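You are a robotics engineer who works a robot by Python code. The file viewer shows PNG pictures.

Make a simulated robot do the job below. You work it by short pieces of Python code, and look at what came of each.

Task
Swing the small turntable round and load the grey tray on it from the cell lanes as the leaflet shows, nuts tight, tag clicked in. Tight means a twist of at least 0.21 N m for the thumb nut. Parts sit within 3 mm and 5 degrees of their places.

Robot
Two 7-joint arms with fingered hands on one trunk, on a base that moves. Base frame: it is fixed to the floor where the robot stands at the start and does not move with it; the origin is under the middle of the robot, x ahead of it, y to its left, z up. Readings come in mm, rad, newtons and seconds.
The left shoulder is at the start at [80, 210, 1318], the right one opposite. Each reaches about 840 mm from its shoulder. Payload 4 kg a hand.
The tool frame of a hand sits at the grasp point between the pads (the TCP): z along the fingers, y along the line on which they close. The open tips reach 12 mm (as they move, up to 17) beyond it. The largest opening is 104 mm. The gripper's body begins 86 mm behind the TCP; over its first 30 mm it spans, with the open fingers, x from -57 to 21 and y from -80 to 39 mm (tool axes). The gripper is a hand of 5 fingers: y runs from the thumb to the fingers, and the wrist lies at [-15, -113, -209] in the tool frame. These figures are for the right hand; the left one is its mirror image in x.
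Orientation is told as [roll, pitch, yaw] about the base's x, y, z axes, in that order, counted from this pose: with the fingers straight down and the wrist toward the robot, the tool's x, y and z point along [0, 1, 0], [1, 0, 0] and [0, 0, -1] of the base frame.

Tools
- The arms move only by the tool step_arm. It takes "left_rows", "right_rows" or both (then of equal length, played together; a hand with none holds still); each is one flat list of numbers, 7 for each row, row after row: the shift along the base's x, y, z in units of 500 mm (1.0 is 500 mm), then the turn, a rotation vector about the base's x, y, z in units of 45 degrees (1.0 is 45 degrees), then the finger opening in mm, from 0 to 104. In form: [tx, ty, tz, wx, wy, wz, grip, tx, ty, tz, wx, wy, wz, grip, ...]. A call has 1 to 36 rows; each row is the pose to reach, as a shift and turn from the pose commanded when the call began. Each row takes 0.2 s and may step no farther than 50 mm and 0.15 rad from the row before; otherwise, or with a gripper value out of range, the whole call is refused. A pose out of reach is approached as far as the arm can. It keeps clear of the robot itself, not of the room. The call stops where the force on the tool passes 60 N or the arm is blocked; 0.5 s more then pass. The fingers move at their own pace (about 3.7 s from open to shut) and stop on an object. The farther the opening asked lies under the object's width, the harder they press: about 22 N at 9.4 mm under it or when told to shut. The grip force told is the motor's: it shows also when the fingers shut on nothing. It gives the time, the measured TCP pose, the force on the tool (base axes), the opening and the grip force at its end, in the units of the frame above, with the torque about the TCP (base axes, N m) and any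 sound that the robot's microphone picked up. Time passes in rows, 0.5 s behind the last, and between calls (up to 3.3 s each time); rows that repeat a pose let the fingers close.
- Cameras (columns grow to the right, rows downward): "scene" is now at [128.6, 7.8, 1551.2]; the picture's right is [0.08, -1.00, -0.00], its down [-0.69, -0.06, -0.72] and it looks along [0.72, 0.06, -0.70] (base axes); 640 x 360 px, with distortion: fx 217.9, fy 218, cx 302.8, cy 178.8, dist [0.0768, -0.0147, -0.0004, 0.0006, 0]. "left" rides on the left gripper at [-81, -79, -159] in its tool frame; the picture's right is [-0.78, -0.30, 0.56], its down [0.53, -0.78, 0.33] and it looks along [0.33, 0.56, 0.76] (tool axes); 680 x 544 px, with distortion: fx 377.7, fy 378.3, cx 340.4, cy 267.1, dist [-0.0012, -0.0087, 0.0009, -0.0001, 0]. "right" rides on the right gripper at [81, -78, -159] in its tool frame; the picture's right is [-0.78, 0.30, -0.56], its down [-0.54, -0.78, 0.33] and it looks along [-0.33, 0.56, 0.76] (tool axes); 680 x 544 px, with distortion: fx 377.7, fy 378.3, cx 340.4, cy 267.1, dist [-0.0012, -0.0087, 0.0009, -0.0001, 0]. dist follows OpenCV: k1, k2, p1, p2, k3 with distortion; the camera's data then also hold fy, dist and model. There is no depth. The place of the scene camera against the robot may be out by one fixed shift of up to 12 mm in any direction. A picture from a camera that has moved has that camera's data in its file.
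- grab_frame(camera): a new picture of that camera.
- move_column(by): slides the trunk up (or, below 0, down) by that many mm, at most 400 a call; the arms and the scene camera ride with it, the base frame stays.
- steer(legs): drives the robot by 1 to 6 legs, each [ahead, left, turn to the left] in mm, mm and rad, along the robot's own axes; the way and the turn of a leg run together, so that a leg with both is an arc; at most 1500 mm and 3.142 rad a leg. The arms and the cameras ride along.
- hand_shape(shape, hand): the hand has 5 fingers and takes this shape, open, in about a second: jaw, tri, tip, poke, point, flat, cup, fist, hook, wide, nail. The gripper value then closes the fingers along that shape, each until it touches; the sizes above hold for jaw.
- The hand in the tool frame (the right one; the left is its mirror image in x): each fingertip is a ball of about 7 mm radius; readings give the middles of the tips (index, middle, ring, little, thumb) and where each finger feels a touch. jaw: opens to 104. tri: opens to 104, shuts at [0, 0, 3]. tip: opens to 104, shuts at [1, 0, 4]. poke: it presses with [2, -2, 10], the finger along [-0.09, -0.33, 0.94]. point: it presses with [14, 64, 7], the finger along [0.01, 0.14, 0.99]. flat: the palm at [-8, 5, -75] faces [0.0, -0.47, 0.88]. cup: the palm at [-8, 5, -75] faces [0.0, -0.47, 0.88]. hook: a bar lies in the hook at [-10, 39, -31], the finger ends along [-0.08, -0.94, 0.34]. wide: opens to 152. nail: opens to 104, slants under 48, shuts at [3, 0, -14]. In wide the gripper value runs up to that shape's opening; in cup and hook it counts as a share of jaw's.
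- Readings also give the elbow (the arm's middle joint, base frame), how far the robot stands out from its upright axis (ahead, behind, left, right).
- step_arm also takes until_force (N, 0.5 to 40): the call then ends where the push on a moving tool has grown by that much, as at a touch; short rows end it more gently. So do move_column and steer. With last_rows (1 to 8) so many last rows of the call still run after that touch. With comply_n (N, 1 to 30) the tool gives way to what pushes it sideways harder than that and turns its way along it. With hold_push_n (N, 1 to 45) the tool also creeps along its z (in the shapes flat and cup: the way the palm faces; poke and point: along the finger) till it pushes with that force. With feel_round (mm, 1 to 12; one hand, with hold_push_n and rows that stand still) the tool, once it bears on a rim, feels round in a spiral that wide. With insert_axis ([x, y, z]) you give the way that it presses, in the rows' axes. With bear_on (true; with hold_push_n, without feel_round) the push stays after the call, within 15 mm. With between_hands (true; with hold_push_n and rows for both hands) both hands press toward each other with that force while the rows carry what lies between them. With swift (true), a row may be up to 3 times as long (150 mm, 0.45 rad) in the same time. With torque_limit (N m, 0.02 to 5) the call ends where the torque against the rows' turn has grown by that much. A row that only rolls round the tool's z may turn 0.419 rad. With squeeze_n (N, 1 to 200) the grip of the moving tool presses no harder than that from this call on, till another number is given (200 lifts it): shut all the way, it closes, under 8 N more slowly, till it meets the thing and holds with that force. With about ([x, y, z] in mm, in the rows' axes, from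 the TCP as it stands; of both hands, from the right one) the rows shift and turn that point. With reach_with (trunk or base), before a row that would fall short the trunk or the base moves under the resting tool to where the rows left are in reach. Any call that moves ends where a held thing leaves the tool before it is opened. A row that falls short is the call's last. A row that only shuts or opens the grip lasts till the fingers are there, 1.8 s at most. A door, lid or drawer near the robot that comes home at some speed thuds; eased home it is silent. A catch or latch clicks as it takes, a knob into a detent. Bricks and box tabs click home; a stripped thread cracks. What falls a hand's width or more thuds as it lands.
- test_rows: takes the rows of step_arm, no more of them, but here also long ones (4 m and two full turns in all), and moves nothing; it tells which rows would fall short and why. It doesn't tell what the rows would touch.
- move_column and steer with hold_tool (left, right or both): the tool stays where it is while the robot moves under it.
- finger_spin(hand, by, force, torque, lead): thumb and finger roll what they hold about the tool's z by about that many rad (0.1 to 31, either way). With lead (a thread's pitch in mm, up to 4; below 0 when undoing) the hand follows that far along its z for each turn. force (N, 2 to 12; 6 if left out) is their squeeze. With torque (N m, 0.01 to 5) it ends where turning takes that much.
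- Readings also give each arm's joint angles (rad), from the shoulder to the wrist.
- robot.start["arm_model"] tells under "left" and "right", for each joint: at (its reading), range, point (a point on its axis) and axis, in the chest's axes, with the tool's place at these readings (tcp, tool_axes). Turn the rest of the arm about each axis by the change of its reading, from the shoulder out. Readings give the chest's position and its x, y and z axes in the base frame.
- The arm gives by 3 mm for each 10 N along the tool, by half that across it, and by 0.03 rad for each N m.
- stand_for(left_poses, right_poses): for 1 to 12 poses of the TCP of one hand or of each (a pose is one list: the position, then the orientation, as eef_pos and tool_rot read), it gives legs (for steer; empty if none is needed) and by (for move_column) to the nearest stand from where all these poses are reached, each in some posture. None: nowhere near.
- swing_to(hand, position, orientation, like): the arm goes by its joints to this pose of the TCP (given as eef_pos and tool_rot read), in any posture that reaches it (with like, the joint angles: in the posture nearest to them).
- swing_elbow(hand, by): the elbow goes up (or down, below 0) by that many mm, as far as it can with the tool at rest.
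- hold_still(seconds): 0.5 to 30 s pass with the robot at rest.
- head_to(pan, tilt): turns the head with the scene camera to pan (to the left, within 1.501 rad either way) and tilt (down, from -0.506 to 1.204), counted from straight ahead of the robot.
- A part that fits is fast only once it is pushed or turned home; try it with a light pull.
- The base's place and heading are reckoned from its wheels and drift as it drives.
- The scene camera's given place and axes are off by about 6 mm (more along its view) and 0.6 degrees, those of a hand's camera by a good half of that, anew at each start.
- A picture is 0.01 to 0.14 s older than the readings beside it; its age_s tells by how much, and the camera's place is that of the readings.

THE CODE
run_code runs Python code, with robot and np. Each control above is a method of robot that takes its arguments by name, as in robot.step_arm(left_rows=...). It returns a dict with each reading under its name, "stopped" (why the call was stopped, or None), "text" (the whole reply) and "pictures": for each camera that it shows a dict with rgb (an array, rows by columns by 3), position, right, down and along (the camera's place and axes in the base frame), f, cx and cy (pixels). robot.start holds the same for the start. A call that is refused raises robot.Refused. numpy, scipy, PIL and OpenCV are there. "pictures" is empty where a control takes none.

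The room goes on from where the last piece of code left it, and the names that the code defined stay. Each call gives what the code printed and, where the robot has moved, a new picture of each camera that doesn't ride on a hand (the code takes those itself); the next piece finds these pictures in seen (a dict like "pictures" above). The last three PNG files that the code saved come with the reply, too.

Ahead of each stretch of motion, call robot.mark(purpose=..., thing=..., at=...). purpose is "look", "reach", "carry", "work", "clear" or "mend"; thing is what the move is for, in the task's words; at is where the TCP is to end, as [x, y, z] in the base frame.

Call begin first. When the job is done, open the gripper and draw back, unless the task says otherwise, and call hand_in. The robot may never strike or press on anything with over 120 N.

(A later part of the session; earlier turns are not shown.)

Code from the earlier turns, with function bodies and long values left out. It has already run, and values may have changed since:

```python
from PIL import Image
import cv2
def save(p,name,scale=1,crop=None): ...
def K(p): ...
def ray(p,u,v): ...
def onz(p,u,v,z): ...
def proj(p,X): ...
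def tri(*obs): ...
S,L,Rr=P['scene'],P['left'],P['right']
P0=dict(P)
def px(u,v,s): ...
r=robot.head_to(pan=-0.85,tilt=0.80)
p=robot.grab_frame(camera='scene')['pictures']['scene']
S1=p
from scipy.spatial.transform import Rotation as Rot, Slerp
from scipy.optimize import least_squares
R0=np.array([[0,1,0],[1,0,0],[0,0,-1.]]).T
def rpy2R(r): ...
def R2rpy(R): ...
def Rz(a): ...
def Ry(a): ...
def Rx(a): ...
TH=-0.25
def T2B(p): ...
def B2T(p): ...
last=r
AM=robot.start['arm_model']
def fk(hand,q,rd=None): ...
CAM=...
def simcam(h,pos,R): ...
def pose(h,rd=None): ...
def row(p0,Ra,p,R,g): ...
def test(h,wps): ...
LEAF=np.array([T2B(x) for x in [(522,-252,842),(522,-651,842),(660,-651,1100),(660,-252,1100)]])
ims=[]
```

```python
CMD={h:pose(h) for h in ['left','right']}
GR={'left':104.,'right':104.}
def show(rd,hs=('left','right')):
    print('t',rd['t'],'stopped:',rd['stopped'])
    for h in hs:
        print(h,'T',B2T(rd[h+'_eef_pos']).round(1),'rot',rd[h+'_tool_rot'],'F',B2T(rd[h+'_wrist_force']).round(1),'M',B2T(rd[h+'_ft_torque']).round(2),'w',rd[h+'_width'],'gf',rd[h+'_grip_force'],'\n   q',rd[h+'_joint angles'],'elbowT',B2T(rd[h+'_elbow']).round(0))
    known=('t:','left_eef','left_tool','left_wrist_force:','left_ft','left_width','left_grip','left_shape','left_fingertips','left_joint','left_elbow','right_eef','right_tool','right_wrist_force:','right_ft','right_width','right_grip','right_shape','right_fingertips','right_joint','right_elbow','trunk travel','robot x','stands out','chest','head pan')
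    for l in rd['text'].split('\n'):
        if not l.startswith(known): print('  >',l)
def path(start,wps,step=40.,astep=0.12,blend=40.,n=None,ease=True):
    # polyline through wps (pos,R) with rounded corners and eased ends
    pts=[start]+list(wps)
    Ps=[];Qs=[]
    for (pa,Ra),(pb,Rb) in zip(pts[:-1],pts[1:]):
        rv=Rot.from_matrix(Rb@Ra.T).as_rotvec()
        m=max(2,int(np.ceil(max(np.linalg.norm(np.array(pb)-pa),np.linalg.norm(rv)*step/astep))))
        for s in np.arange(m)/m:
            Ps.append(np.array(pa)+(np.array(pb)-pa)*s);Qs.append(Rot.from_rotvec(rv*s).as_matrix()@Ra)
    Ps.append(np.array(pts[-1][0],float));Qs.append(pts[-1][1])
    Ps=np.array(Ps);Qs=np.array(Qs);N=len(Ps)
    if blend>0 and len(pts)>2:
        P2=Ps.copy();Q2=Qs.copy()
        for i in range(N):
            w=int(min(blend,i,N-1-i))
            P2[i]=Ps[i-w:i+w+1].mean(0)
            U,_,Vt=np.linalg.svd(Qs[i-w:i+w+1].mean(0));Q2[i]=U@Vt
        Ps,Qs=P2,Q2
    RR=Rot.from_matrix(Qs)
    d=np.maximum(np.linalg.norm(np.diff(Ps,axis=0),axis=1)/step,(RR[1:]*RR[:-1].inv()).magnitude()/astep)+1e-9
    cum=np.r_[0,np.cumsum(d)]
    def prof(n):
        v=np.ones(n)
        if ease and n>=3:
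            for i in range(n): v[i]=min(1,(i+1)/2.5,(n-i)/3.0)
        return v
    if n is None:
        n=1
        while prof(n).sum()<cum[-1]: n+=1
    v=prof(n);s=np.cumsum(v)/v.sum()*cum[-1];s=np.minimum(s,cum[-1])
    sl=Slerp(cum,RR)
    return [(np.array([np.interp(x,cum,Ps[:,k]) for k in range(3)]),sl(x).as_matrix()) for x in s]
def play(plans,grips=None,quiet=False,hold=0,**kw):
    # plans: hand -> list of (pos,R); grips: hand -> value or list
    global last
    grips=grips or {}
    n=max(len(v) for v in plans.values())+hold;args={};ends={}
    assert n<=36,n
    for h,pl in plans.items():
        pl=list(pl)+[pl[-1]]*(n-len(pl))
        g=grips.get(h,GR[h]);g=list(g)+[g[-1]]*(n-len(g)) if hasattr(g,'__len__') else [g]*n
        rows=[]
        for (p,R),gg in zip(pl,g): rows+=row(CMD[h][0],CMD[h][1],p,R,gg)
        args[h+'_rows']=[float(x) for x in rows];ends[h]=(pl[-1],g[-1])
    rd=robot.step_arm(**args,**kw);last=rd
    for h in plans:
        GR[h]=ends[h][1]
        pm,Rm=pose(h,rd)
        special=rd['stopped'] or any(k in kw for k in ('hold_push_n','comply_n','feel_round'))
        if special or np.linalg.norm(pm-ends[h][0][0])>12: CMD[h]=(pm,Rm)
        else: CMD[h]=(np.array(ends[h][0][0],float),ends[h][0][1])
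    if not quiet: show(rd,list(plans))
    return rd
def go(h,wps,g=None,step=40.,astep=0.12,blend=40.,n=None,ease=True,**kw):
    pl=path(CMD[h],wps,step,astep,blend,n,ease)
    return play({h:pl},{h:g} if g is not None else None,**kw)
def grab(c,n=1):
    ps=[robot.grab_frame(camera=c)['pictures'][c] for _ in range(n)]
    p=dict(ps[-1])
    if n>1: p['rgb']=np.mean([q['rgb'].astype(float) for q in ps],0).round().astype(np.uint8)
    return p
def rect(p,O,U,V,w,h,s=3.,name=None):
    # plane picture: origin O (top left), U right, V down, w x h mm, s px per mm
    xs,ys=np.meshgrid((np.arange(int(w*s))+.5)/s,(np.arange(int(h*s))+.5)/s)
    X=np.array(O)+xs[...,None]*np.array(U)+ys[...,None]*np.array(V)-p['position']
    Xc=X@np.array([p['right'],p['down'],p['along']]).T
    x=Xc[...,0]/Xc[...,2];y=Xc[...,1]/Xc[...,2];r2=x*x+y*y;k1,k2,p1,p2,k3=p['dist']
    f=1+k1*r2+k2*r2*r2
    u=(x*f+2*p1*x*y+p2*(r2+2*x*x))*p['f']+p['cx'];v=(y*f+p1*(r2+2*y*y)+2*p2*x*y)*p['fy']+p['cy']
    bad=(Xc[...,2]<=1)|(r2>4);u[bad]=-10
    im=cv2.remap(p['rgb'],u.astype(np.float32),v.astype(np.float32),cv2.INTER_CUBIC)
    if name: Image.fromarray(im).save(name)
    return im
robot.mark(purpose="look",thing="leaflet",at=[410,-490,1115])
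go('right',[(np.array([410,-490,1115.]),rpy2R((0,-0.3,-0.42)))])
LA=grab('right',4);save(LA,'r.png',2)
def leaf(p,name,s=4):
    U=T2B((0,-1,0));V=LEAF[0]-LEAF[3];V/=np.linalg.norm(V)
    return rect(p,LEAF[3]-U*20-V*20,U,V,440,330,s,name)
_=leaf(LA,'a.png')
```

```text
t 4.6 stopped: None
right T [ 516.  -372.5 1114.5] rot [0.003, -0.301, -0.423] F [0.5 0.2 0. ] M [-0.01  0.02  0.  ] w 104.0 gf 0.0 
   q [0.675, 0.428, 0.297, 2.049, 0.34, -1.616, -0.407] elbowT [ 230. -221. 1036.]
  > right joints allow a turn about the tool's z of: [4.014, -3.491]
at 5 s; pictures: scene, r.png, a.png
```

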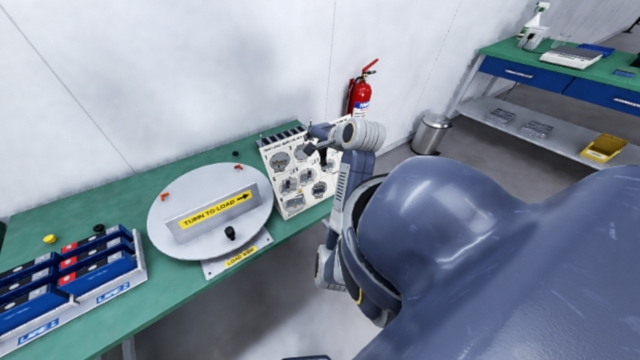

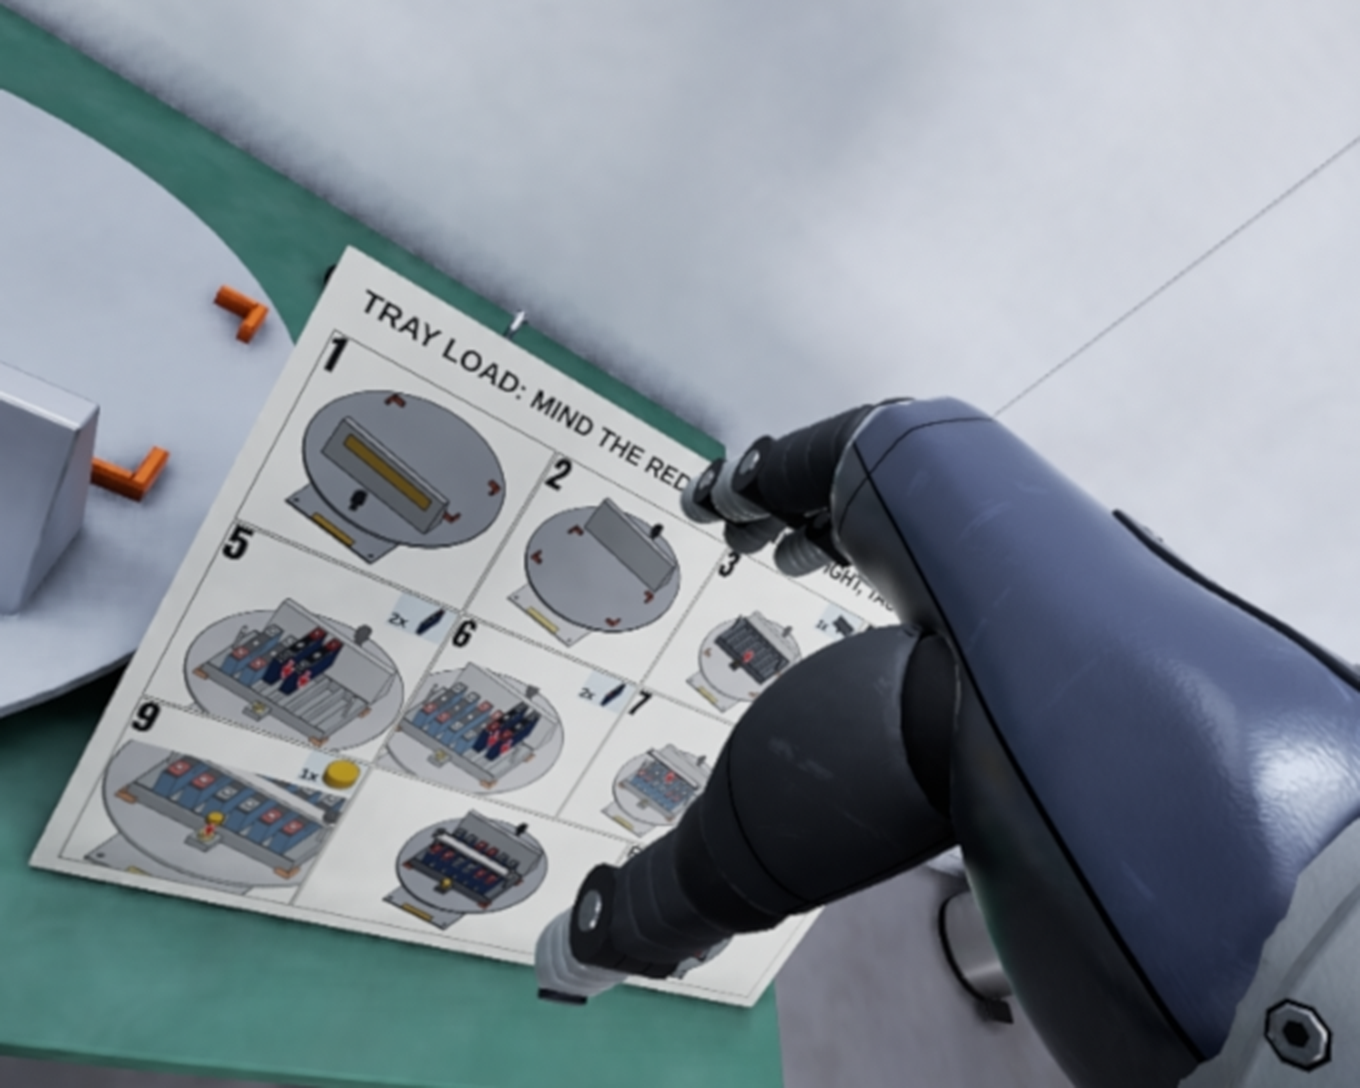

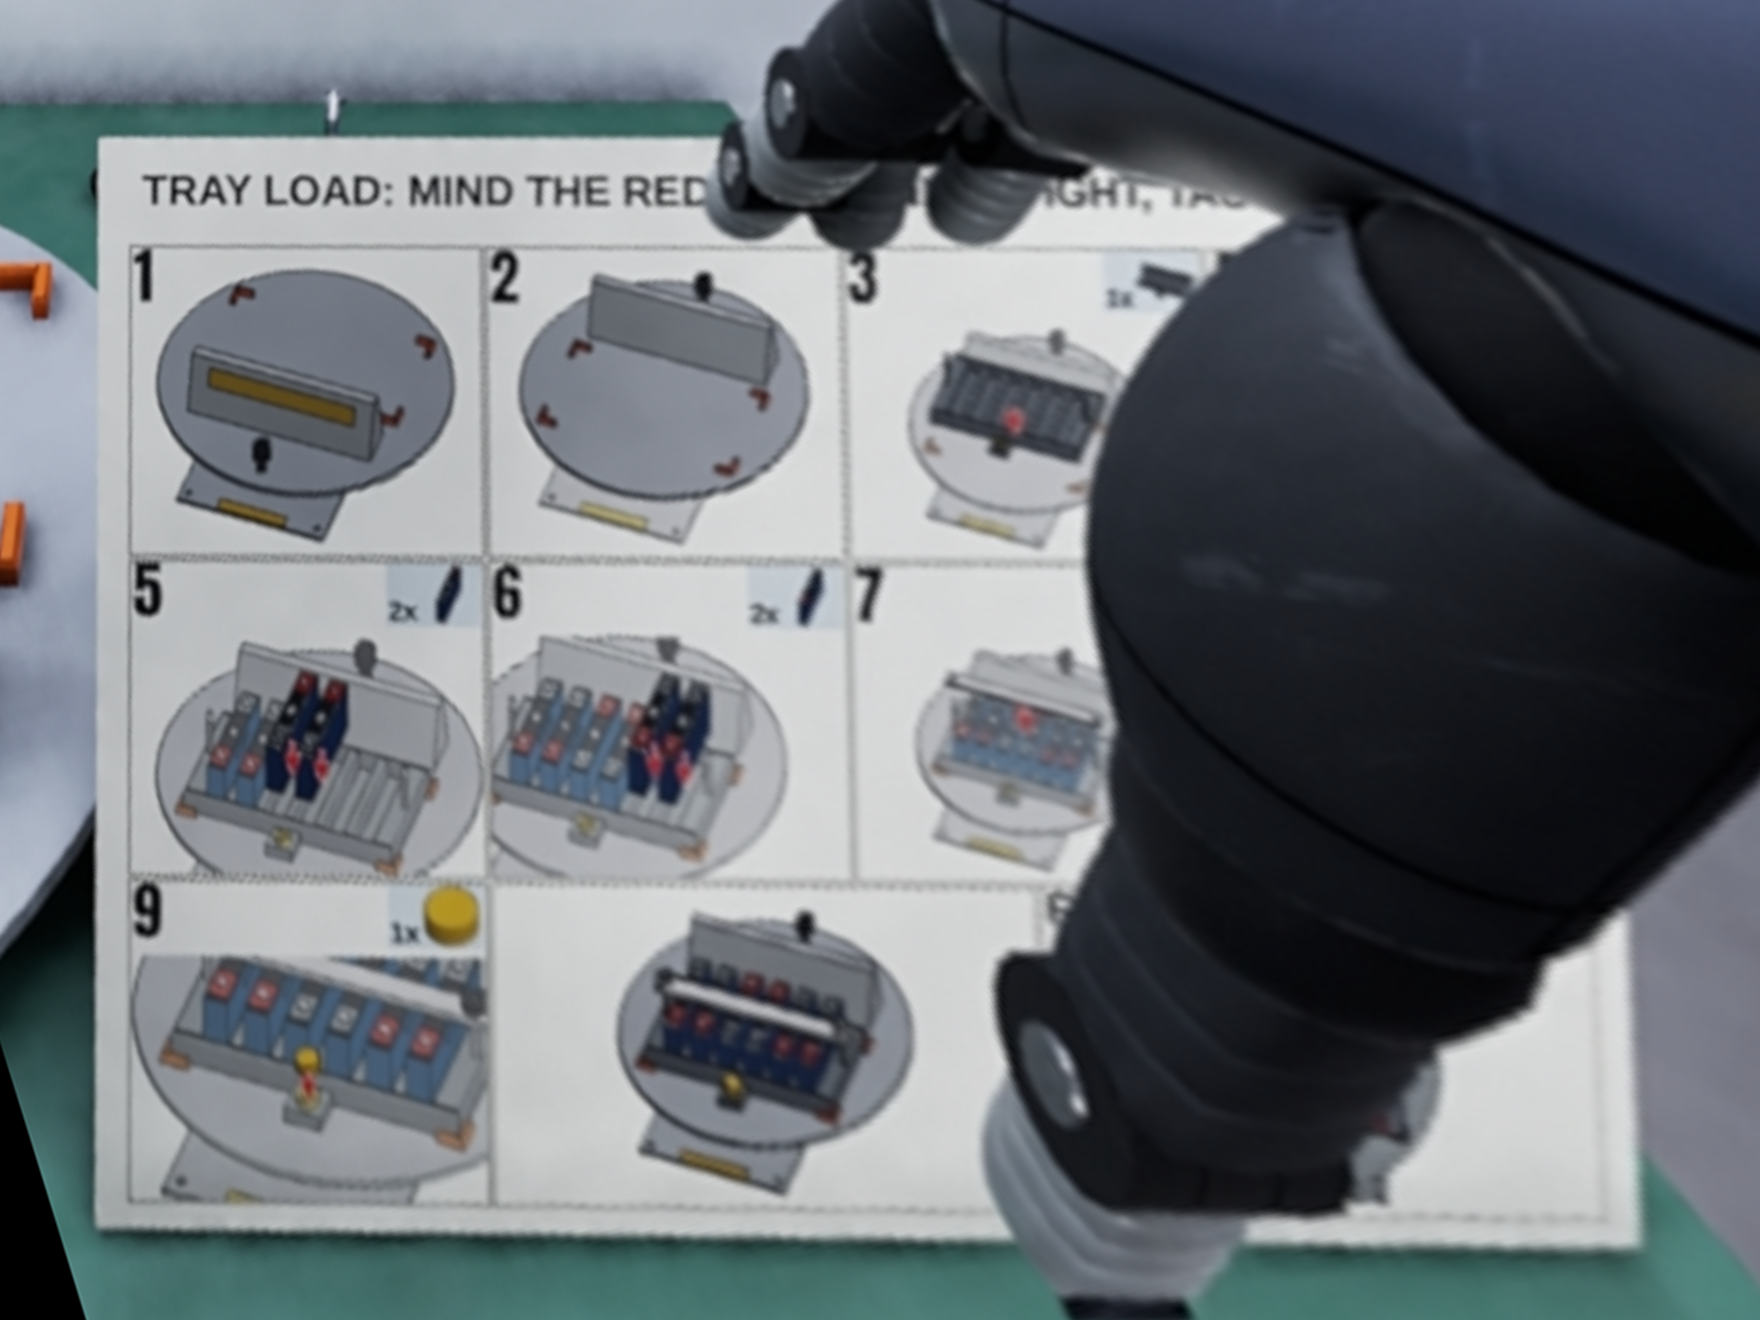

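```python
S2=grab('scene',4)
robot.mark(purpose="look",thing="leaflet",at=[340,-700,1030])
print(test('right',[(np.array([340,-700,1030.]),rpy2R((0,-0.45,-0.55)))]))
go('right',[(np.array([340,-700,1030.]),rpy2R((0,-0.45,-0.55)))])
LB=grab('right',4);save(LB,'r.png',2)
im=leaf(LB,None,6)
Image.fromarray(im[150:1950,1100:2600]).save('a.png')
S3=grab('scene',6);save(S3,'s.png',6,(130,90,380,290))
```

```text
every row is in reach
right fingertips at the last pose, as now bent (base frame): [[390.0, -724.0, 1053.0], [383.0, -739.0, 1053.0], [372.0, -753.0, 1056.0], [356.0, -760.0, 1073.0], [297.0, -674.0, 1003.0]]
t 6.8 stopped: None
right T [ 501.6 -595.3 1029.7] rot [0.001, -0.45, -0.55] F [0.5 0.1 0.7] M [ 0.02 -0.   -0.01] w 104.0 gf 0.1 
   q [1.04, 0.576, 0.494, 1.382, 0.637, -1.255, -1.0] elbowT [ 241. -285. 1057.]
  > right joints allow a turn about the tool's z of: [3.84, -2.269]
at 7 s; pictures: scene, r.png, a.png, s.png
```

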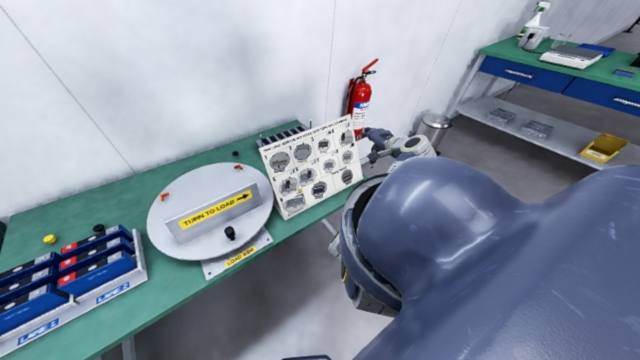

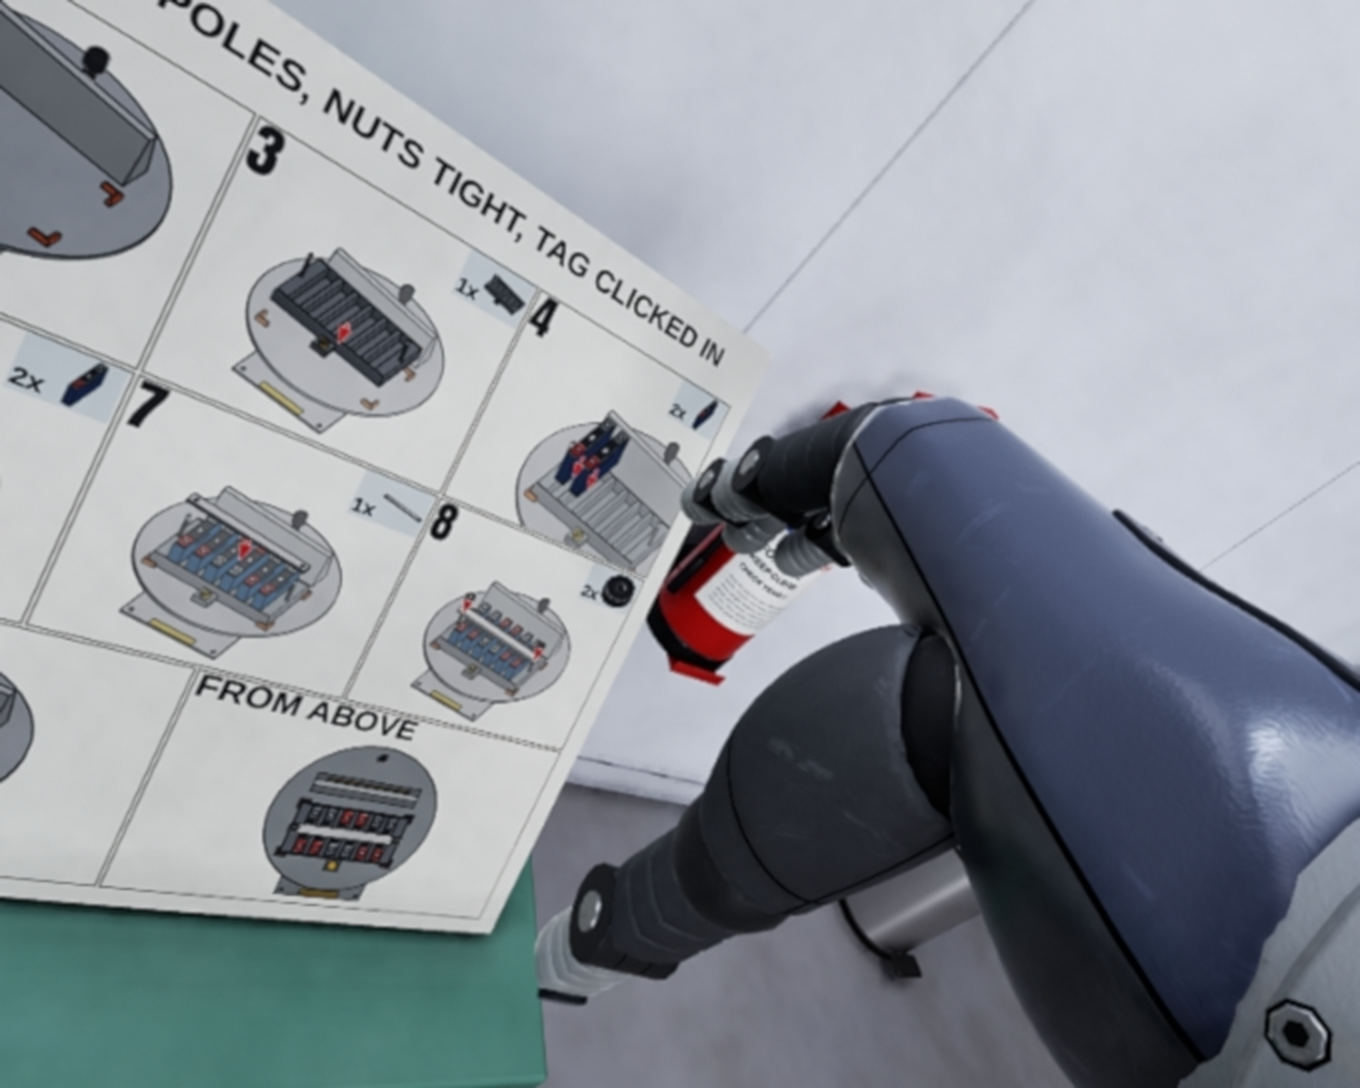

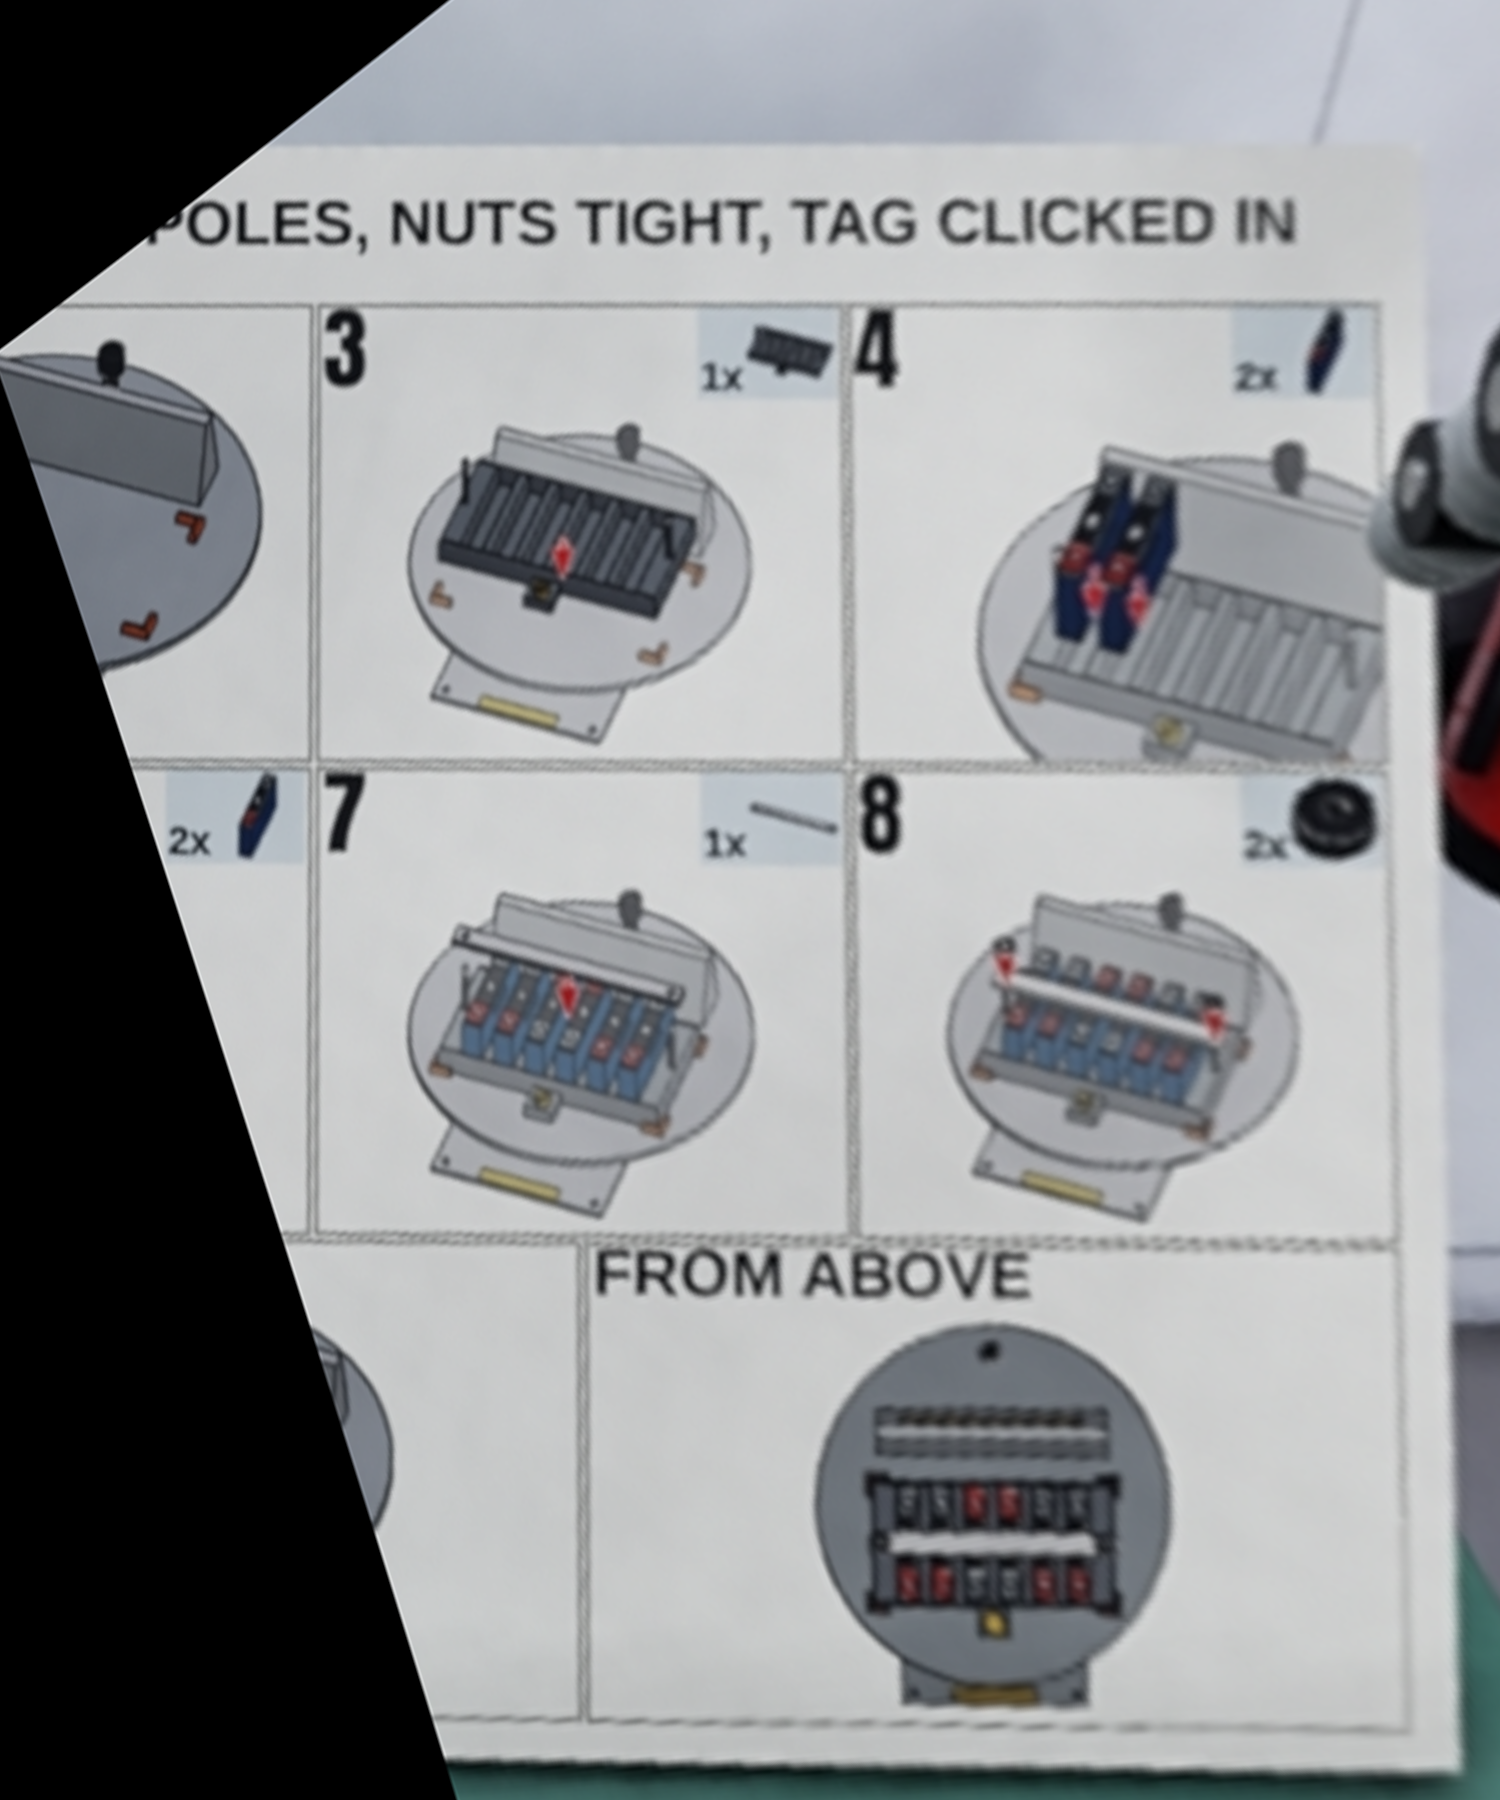

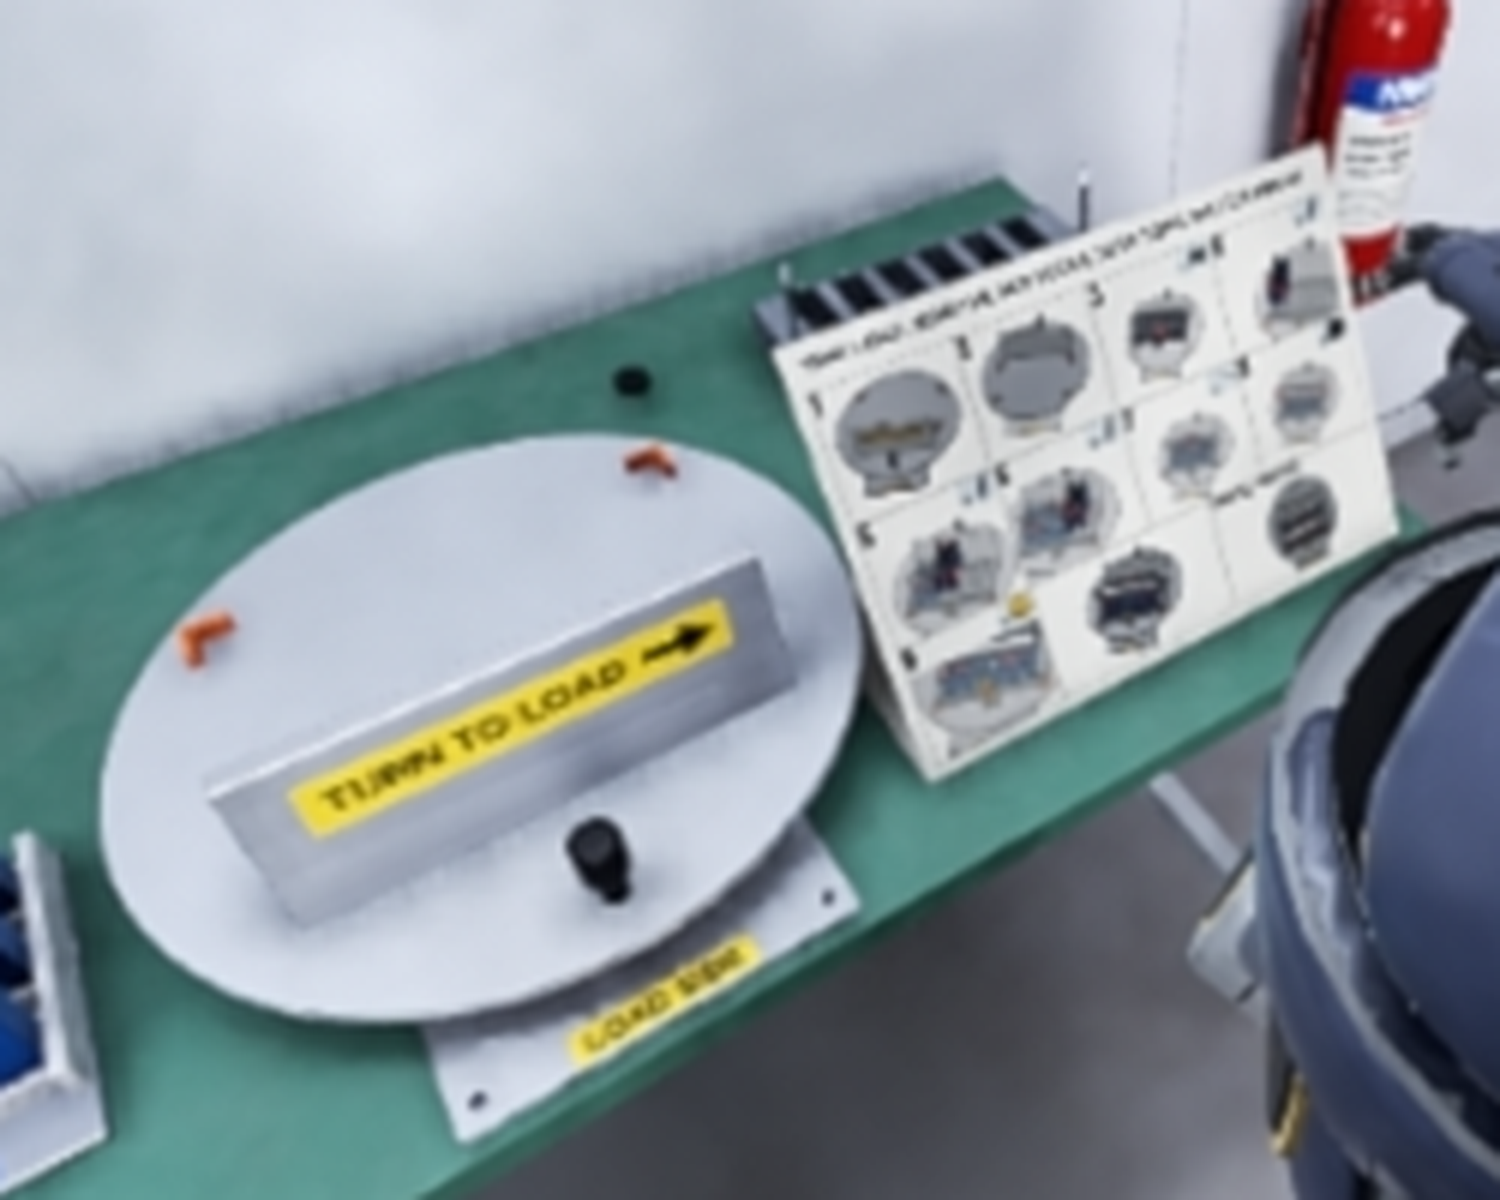

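```python
PICS={'S':(S,'scene'),'S3':(S3,'scene'),'L':(L,'left'),'Rr':(Rr,'right'),'LA':(LA,'right'),'LB':(LB,'right')}
OBS=[]
def ob(pic,s,off=(0,0),w=1.,**pts):
    for k,(u,v) in pts.items():
        a,b=px(u,v,s)
        OBS[:]=[o for o in OBS if not(o[0]==pic and o[1]==k)]
        OBS.append((pic,k,a+off[0],b+off[1],w))
ob('S',3,nut1=(904,504),laneFR=(910,662),tag=(842,470),knob=(1126,714),baseL=(997,775),baseR=(1217,848),wallBL=(1004,650),scrL=(1011,764),scrR=(1203,828),leafBR=(1840,1010),tabBR=(1610,548),tabBL=(824,402),labTL=(1036,600),labBL=(1031,624),labTR=(1261,654),labBR=(1253,684),wallBR=(1259,722))
ob('L',2,nut1=(815,160),laneFR=(1068,394),tag=(683,207),wallBL=(1283,216),tabBL=(582,148),p2a=(946,256),p2b=(924,188),p2c=(904,131),v2a=(864,299),v2b=(846,237),v2c=(831,179))
ob('Rr',2,nut1=(335,88),laneFR=(90,390),knob=(430,744),baseL=(121,712),baseR=(459,986),wallBL=(298,481),scrL=(167,708),scrR=(457,948),p2a=(138,194),p2b=(227,160),p2c=(304,132),v2a=(57,121),v2b=(154,92),v2c=(236,68),labTL=(398,433),labBL=(371,468),labBR=(682,767),wallBR=(656,816))
ob('S3',6,(130,90),knob=(596,845),baseL=(463,1141),baseR=(858,907),wallBL=(303,928),scrL=(477,1101),scrR=(827,897),leafBR=(1397,532),leafBL=(932,781),leafTL=(773,348),leafTR=(1319,144),tabBR=(1001,177),labTL=(288,791),labBL=(316,839),labTR=(723,599),labBR=(733,643),wallBR=(797,683),laneFR=(107,1140))
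ob('LA',2,leafBL=(29,864),leafBR=(750,1005),leafTL=(349,245),wallBR=(16,612))
ob('LB',2,leafBR=(488,933),leafTR=(771,346))
def corr(p,c):
    q=dict(p);M=np.array([p['right'],p['down'],p['along']]).T
    q['position']=np.array(p['position'])+M@c[:3];M2=M@Rot.from_rotvec(c[3:]).as_matrix()
    q['right'],q['down'],q['along']=M2.T
    return q
def fproj(p,X):
    Xc=(np.atleast_2d(X)-p['position'])@np.array([p['right'],p['down'],p['along']]).T
    x=Xc[...,0]/Xc[...,2];y=Xc[...,1]/Xc[...,2];r2=x*x+y*y;k1,k2,p1,p2,k3=p['dist'];f=1+k1*r2+k2*r2*r2
    return np.stack([(x*f+2*p1*x*y+p2*(r2+2*x*x))*p['f']+p['cx'],(y*f+p1*(r2+2*y*y)+2*p2*x*y)*p['fy']+p['cy']],-1)
CC={c:np.zeros(6) for c in ['scene','left','right']}
def bundle(verbose=True):
    names=sorted({o[1] for o in OBS if sum(1 for q in OBS if q[1]==o[1])>1})
    X0=[tri(*[(PICS[o[0]][0],o[2],o[3]) for o in OBS if o[1]==n])[0] for n in names]
    cams=['scene','left','right'];oo=[o for o in OBS if o[1] in names]
    def res(x):
        cc={c:x[6*i:6*i+6] for i,c in enumerate(cams)};X=dict(zip(names,x[18:].reshape(-1,3)))
        pc={k:corr(v[0],cc[v[1]]) for k,v in PICS.items()}
        r=[(fproj(pc[o[0]],X[o[1]])[0]-o[2:4])*o[4]/0.6 for o in oo]
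        r+=[cc['scene']/np.array([5,5,7,.008,.008,.008]),cc['left']/np.array([2,2,3,.004,.004,.004]),cc['right']/np.array([2,2,3,.004,.004,.004])]
        return np.concatenate(r)
    s=least_squares(res,np.r_[np.zeros(18),np.ravel(X0)],loss='soft_l1',x_scale='jac')
    for i,c in enumerate(cams): CC[c]=s.x[6*i:6*i+6];print(c,CC[c][:3],CC[c][3:]*1000)
    X=dict(zip(names,s.x[18:].reshape(-1,3)));r=res(s.x)[:2*len(oo)].reshape(-1,2)*.6
    if verbose:
        for n in names: print(n,B2T(X[n]).round(1),[(o[0],round(float(np.linalg.norm(e)),1)) for o,e in zip(oo,r) if o[1]==n])
    return X
X=bundle()
def C(k): return corr(PICS[k][0],CC[PICS[k][1]])
def top(p,a0,a1,b0,b1,z,s=3.,name=None,grid=50):
    # plan view in table axes: up=+a, left=+b
    im=rect(p,T2B((a1,b1,z)),T2B((0,-1,0)),T2B((-1,0,0)),b1-b0,a1-a0,s).copy()
    if grid:
        for a in np.arange(np.ceil(a0/grid)*grid,a1,grid):
            cv2.putText(im,str(int(a)),(2,int((a1-a)*s)+4),0,.45,(255,0,255),1)
            for b in np.arange(np.ceil(b0/grid)*grid,b1,grid): cv2.drawMarker(im,(int((b1-b)*s),int((a1-a)*s)),(255,0,255),0,7,1)
        for b in np.arange(np.ceil(b0/grid)*grid,b1,grid): cv2.putText(im,str(int(b)),(int((b1-b)*s)-14,12),0,.45,(255,0,255),1)
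    if name: Image.fromarray(im).save(name)
    return im
Image.fromarray(np.hstack([top(C(k),460,1000,-320,220,878,1.5) for k in ['Rr','S3']])).save('a.png')
```

```text
scene [3.799 9.452 2.768] [-0.602 -3.324  6.056]
left [0.425 0.013 1.752] [-3.427  0.841 -0.934]
right [ 0.928 -0.599  2.916] [ 0.181  3.039 10.443]
baseL [490.3  59.7 813.3] [('S', 0.6), ('Rr', 0.1), ('S3', 0.5)]
baseR [ 488.7 -175.8  813.8] [('S', 0.2), ('Rr', 0.2), ('S3', 0.7)]
knob [550.9 -59.1 910.5] [('S', 0.2), ('Rr', 0.1), ('S3', 0.2)]
labBL [635.5  60.7 915.5] [('S', 0.3), ('Rr', 0.1), ('S3', 0.3)]
labBR [ 632.8 -181.7  914.5] [('S', 0.7), ('Rr', 0.1), ('S3', 1.0)]
labTL [639.6  59.4 954.5] [('S', 0.3), ('Rr', 0.1), ('S3', 0.6)]
labTR [ 659.4 -186.1  931.4] [('S', 0.6), ('S3', 0.9)]
laneFR [601.7 207.  813.7] [('S', 0.7), ('L', 0.2), ('Rr', 0.4), ('S3', 0.6)]
leafBL [ 539.5 -255.8  813.9] [('S3', 0.1), ('LA', 0.0)]
leafBR [ 536.6 -680.3  799.1] [('S', 0.4), ('S3', 0.3), ('LA', 0.2), ('LB', 0.2)]
leafTL [ 688.3 -258.4 1068.2] [('S3', 0.7), ('LA', 0.1)]
leafTR [ 677.3 -672.  1070. ] [('S3', 0.1), ('LB', 0.0)]
nut1 [894.7 315.1 825.7] [('S', 0.8), ('L', 0.5), ('Rr', 0.3)]
p2a [659.9 239.9 910.7] [('L', 0.3), ('Rr', 0.3)]
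p2b [712.8 238.4 913.3] [('L', 0.1), ('Rr', 0.1)]
p2c [767.9 238.4 911.9] [('L', 0.1), ('Rr', 0.1)]
scrL [504.   45.8 819. ] [('S', 0.3), ('Rr', 0.1), ('S3', 0.3)]
scrR [ 502.1 -160.5  818.9] [('S', 0.1), ('Rr', 0.0), ('S3', 0.1)]
tabBL [1151.1  575.3  809.2] [('S', 0.4), ('L', 0.1)]
tabBR [1151.9 -712.   800.3] [('S', 0.0), ('S3', 0.0)]
tag [950.6 451.1 815.6] [('S', 0.2), ('L', 0.1)]
v2a [659.5 290.4 908.5] [('L', 0.3), ('Rr', 0.2)]
v2b [715.3 291.5 906.5] [('L', 0.0), ('Rr', 0.0)]
v2c [768.8 290.7 907.3] [('L', 0.1), ('Rr', 0.0)]
wallBL [624.5  88.1 864.5] [('S', 0.5), ('L', 0.1), ('Rr', 0.1), ('S3', 0.4)]
wallBR [ 621.1 -206.7  863.7] [('S', 0.6), ('Rr', 0.0), ('S3', 0.6), ('LA', 0.1)]
at 7 s; pictures: a.png
```

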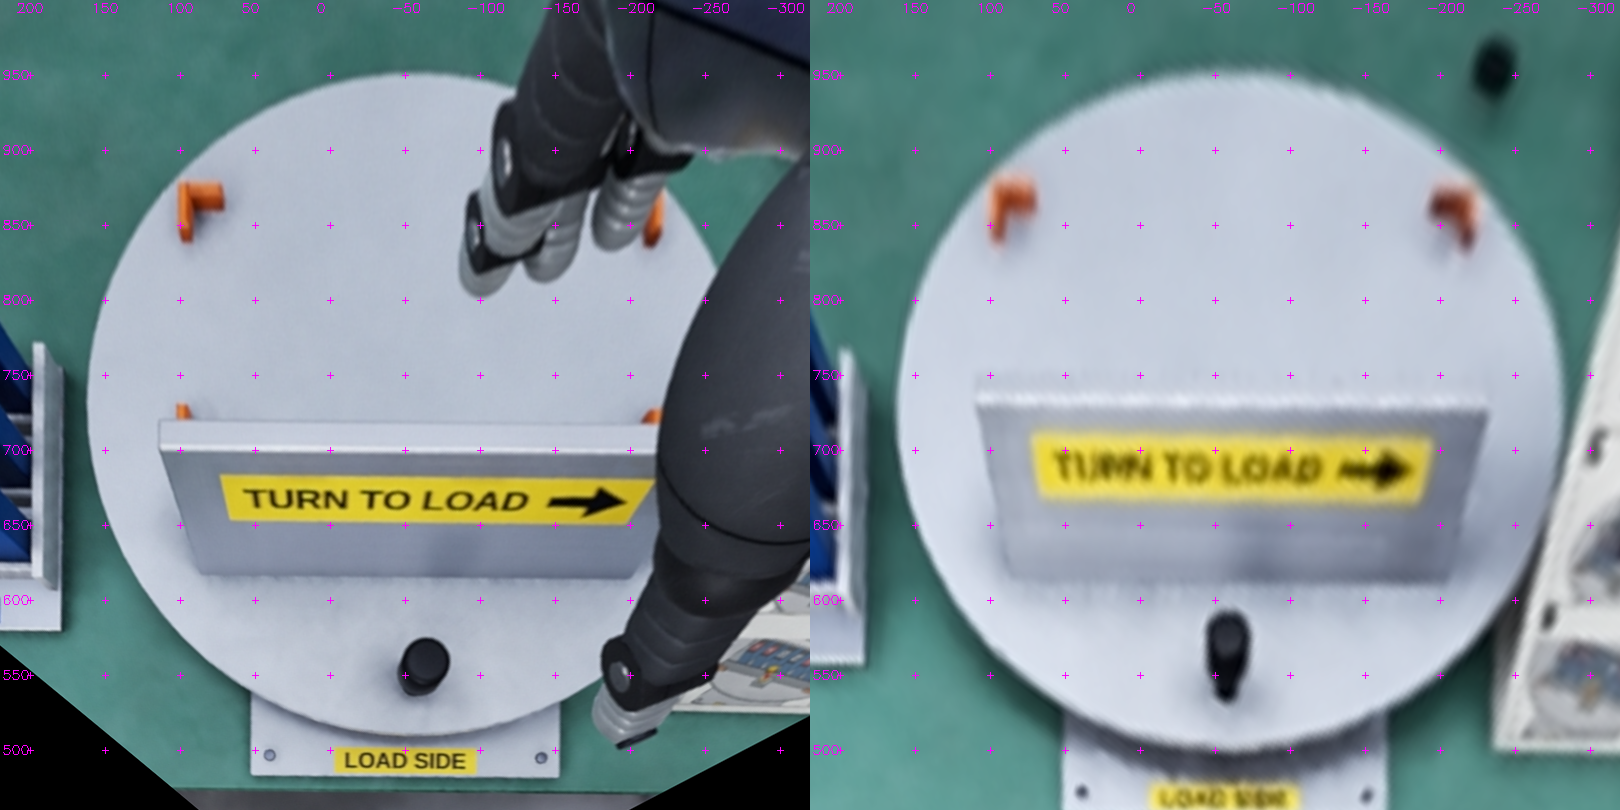

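```python
c3=C('S3')
def s3(u,v): a,b=px(u,v,6);return a+130,b+90
for n,(u,v,z) in dict(trayBL=(755,305,835),trayBR=(1040,205,835),nut2=(632,378,820),studL=(783,268,925),studR=(1084,172,925),legR=(1160,778,600)).items(): print(n,B2T(onz(c3,*s3(u,v),z)))
print(B2T(tri((c3,*s3(783,268)),(C('LA'),*px(521,312,2)))[0]))
print('wall top',B2T(tri((C('Rr'),*px(369,371,2)),(C('L'),*px(1272,10,2)))[0]),B2T(tri((C('Rr'),*px(390,356,2)),(C('L'),*px(1256,-2,2)))[0]))
print('wall topR',B2T(tri((c3,*s3(755,558)),(C('LA'),*px(81,430,2)))[0]))
for z in (965,975,985): print([B2T(onz(C('LA'),*px(u,v,2),z)).round(0) for u,v in [(81,430),(99,408)]],[B2T(onz(C('Rr'),*px(u,v,2),z)).round(0) for u,v in [(369,371),(390,356)]])
print('wall foot inner',B2T(onz(C('L'),*px(1237,176,2),864)),B2T(onz(C('LA'),*px(80,530,2),864)))
for z in (150,250,350): print('base corner',onz(C('L'),*px(1335,965,2),z),onz(C('Rr'),*px(5,1025,2),z))
print('leg foot',B2T(onz(C('S'),*px(755,862,3),0)))
def ik(h,p,R,q0,rd=None,w=0.02,qn=None):
    lo,hi=np.array(AM[h]['range']).T;q0=np.clip(q0,lo+.021,hi-.021);qn=q0 if qn is None else qn
    def f(q):
        pp,RR,_=fk(h,q,rd)
        return np.r_[(pp-p)/100,Rot.from_matrix(RR@R.T).as_rotvec(),w*(q-qn)]
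    s=least_squares(f,q0,bounds=(lo+.02,hi-.02))
    return s.x,np.linalg.norm(s.fun[:6])
def stand(a,b,z,hd=0.): return {'chest position':T2B((a+4,b,z)),'chest axes':Rz(TH+hd).T}
def RT(yaw,pitch=0,roll=0): return rpy2R((np.radians(roll),np.radians(pitch),np.radians(yaw)+TH))
def trace(h,wps,rd,q,every=3):
    p,R,_=fk(h,q,rd)
    pl=path((p,R),wps)
    for i,(p,R) in enumerate(pl):
        q,e=ik(h,p,R,q,rd)
        if i%every==0 or i==len(pl)-1:
            pts=fk(h,q,rd)[2];print(B2T(p).round(0),'err %.3f'%e,q.round(2),'elb',B2T(pts[3]).round(0),'wr',B2T(pts[5]).round(0))
    return q
q=trace('left',[(T2B((900,-350,1050)),RT(-80)),(T2B((960,-520,950)),RT(-90)),(T2B((960,-520,835)),RT(-90))],stand(330,-330,1318),np.array(last['left_joint angles']))
```

```text
trayBL [1048.547 -380.896  835.   ]
trayBR [1037.751 -684.1    835.   ]
nut2 [1032.825 -254.714  820.   ]
studL [ 960.256 -378.95   925.   ]
studR [ 939.63  -664.499  925.   ]
legR [ 560.836 -477.737  600.   ]
[ 942.94  -371.564  935.6  ]
wall top [643.865  87.515 972.6  ] [659.118  88.004 969.5  ]
wall topR [ 643.426 -206.638  965.5  ]
[array([ 644., -206.,  965.]), array([ 658., -206.,  965.])] [array([647.,  89., 965.]), array([662.,  89., 965.])]
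[array([ 636., -209.,  975.]), array([ 649., -209.,  975.])] [array([641.,  86., 975.]), array([655.,  86., 975.])]
[array([ 627., -211.,  985.]), array([ 640., -211.,  985.])] [array([635.,  83., 985.]), array([649.,  84., 985.])]
wall foot inner [660.29   95.016 864.   ] [ 670.974 -208.399  864.   ]
base corner [259.274  97.307 150.   ] [261.942 -88.199 150.   ]
base corner [270.189  99.959 250.   ] [276.323 -90.156 250.   ]
base corner [281.104 102.611 350.   ] [290.703 -92.112 350.   ]
leg foot [534.702 549.615   0.   ]
[ 792. -129. 1115.] err 0.000 [ 0.08  0.55 -0.05  2.08  0.08 -1.99 -0.02] elb [ 550. -107. 1052.] wr [ 679. -109. 1324.]
[ 817. -181. 1099.] err 0.000 [ 0.04  0.57 -0.07  1.94  0.25 -1.88 -0.18] elb [ 555. -113. 1055.] wr [ 716. -127. 1308.]
[ 845. -237. 1083.] err 0.000 [-0.01  0.64 -0.11  1.73  0.42 -1.78 -0.39] elb [ 573. -119. 1065.] wr [ 768. -152. 1292.]
[ 872. -293. 1067.] err 0.000 [-0.07  0.75 -0.14  1.44  0.57 -1.69 -0.64] elb [ 602. -130. 1087.] wr [ 828. -187. 1276.]
[ 902. -358. 1044.] err 0.000 [-0.17  0.94 -0.17  1.01  0.7  -1.59 -0.95] elb [ 639. -155. 1126.] wr [ 896. -243. 1254.]
[ 936. -452.  990.] err 0.001 [-0.36  1.22 -0.16  0.3   0.75 -1.24 -1.21] elb [ 669. -215. 1196.] wr [ 943. -338. 1199.]
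[ 960. -520.  911.] err 0.290 [-0.49  1.19 -0.11  0.05  0.81 -0.77 -1.41] elb [ 651. -247. 1190.] wr [ 905. -388. 1114.]
[ 960. -520.  835.] err 0.457 [-0.52  1.06 -0.05  0.05  0.86 -0.54 -1.56] elb [ 630. -244. 1154.] wr [ 870. -384. 1039.]
at 7 s; pictures: none, as the robot has not moved
```

```python
def TP(a,b,z): return T2B((a,b,z))
def mark(purpose,thing,p): robot.mark(purpose=purpose,thing=thing,at=[round(float(x)) for x in p])
wps=[(TP(510,-230,1090),RT(-10,-5)),(TP(600,0,1070),RT(-5,10))]
print(test('right',wps))
mark('reach','turntable',wps[-1][0])
last=robot.hand_shape(shape='point',hand='right')
print(last['right_fingertips'],last['right_width'])
```

```text
every row is in reach
right fingertips at the last pose, as now bent (base frame): [[637.0, -161.0, 1058.0], [633.0, -177.0, 1056.0], [628.0, -193.0, 1060.0], [624.0, -208.0, 1079.0], [527.0, -128.0, 1079.0]]
[[13.7, 68.8, -1.6], [-9.0, -7.4, -54.2], [-25.5, -11.5, -57.5], [-36.2, -10.0, -60.9], [17.6, 32.7, -26.8]] 0.0
at 8 s; pictures: scene
```

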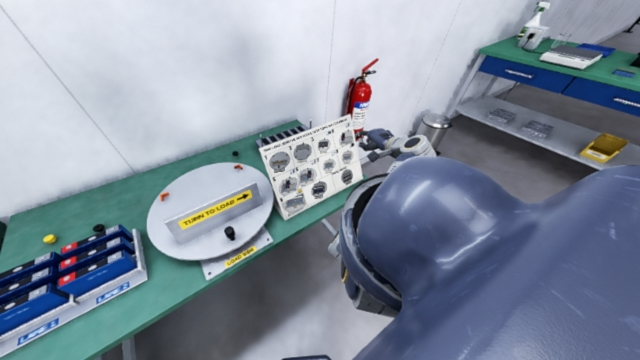

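```python
GR['right']=0.
wps=[(TP(510,-230,1090),RT(-10,-5)),(TP(630,25,1045),RT(-5,15))]
mark('reach','turntable',wps[-1][0])
go('right',wps,step=45,blend=80)
print(last['right_fingertips'])
last=robot.head_to(pan=-0.25,tilt=0.95)
R4=grab('right',3);S4=grab('scene',4)
save(R4,'r.png',2);save(S4,'s.png',3)
PICS['R4']=(R4,'right');PICS['S4']=(S4,'scene')
```

```text
t 12.9 stopped: None
right T [ 630.7   23.7 1043.9] rot [0.005, 0.264, -0.341] F [ 0.4 -0.1  0.5] M [0.01 0.02 0.  ] w 95.9 gf 0.0 
   q [-0.124, 0.918, -0.079, 1.136, -0.124, -1.712, 0.487] elbowT [ 344. -104. 1120.]
  > right joints allow a turn about the tool's z of: [1.222, -1.745]
[[14.1, 62.3, 0.2], [-9.2, -7.2, -57.0], [-25.3, -9.8, -62.0], [-36.8, -9.1, -67.4], [17.1, 30.9, -27.2]]
at 14 s; pictures: scene, r.png, s.png
```

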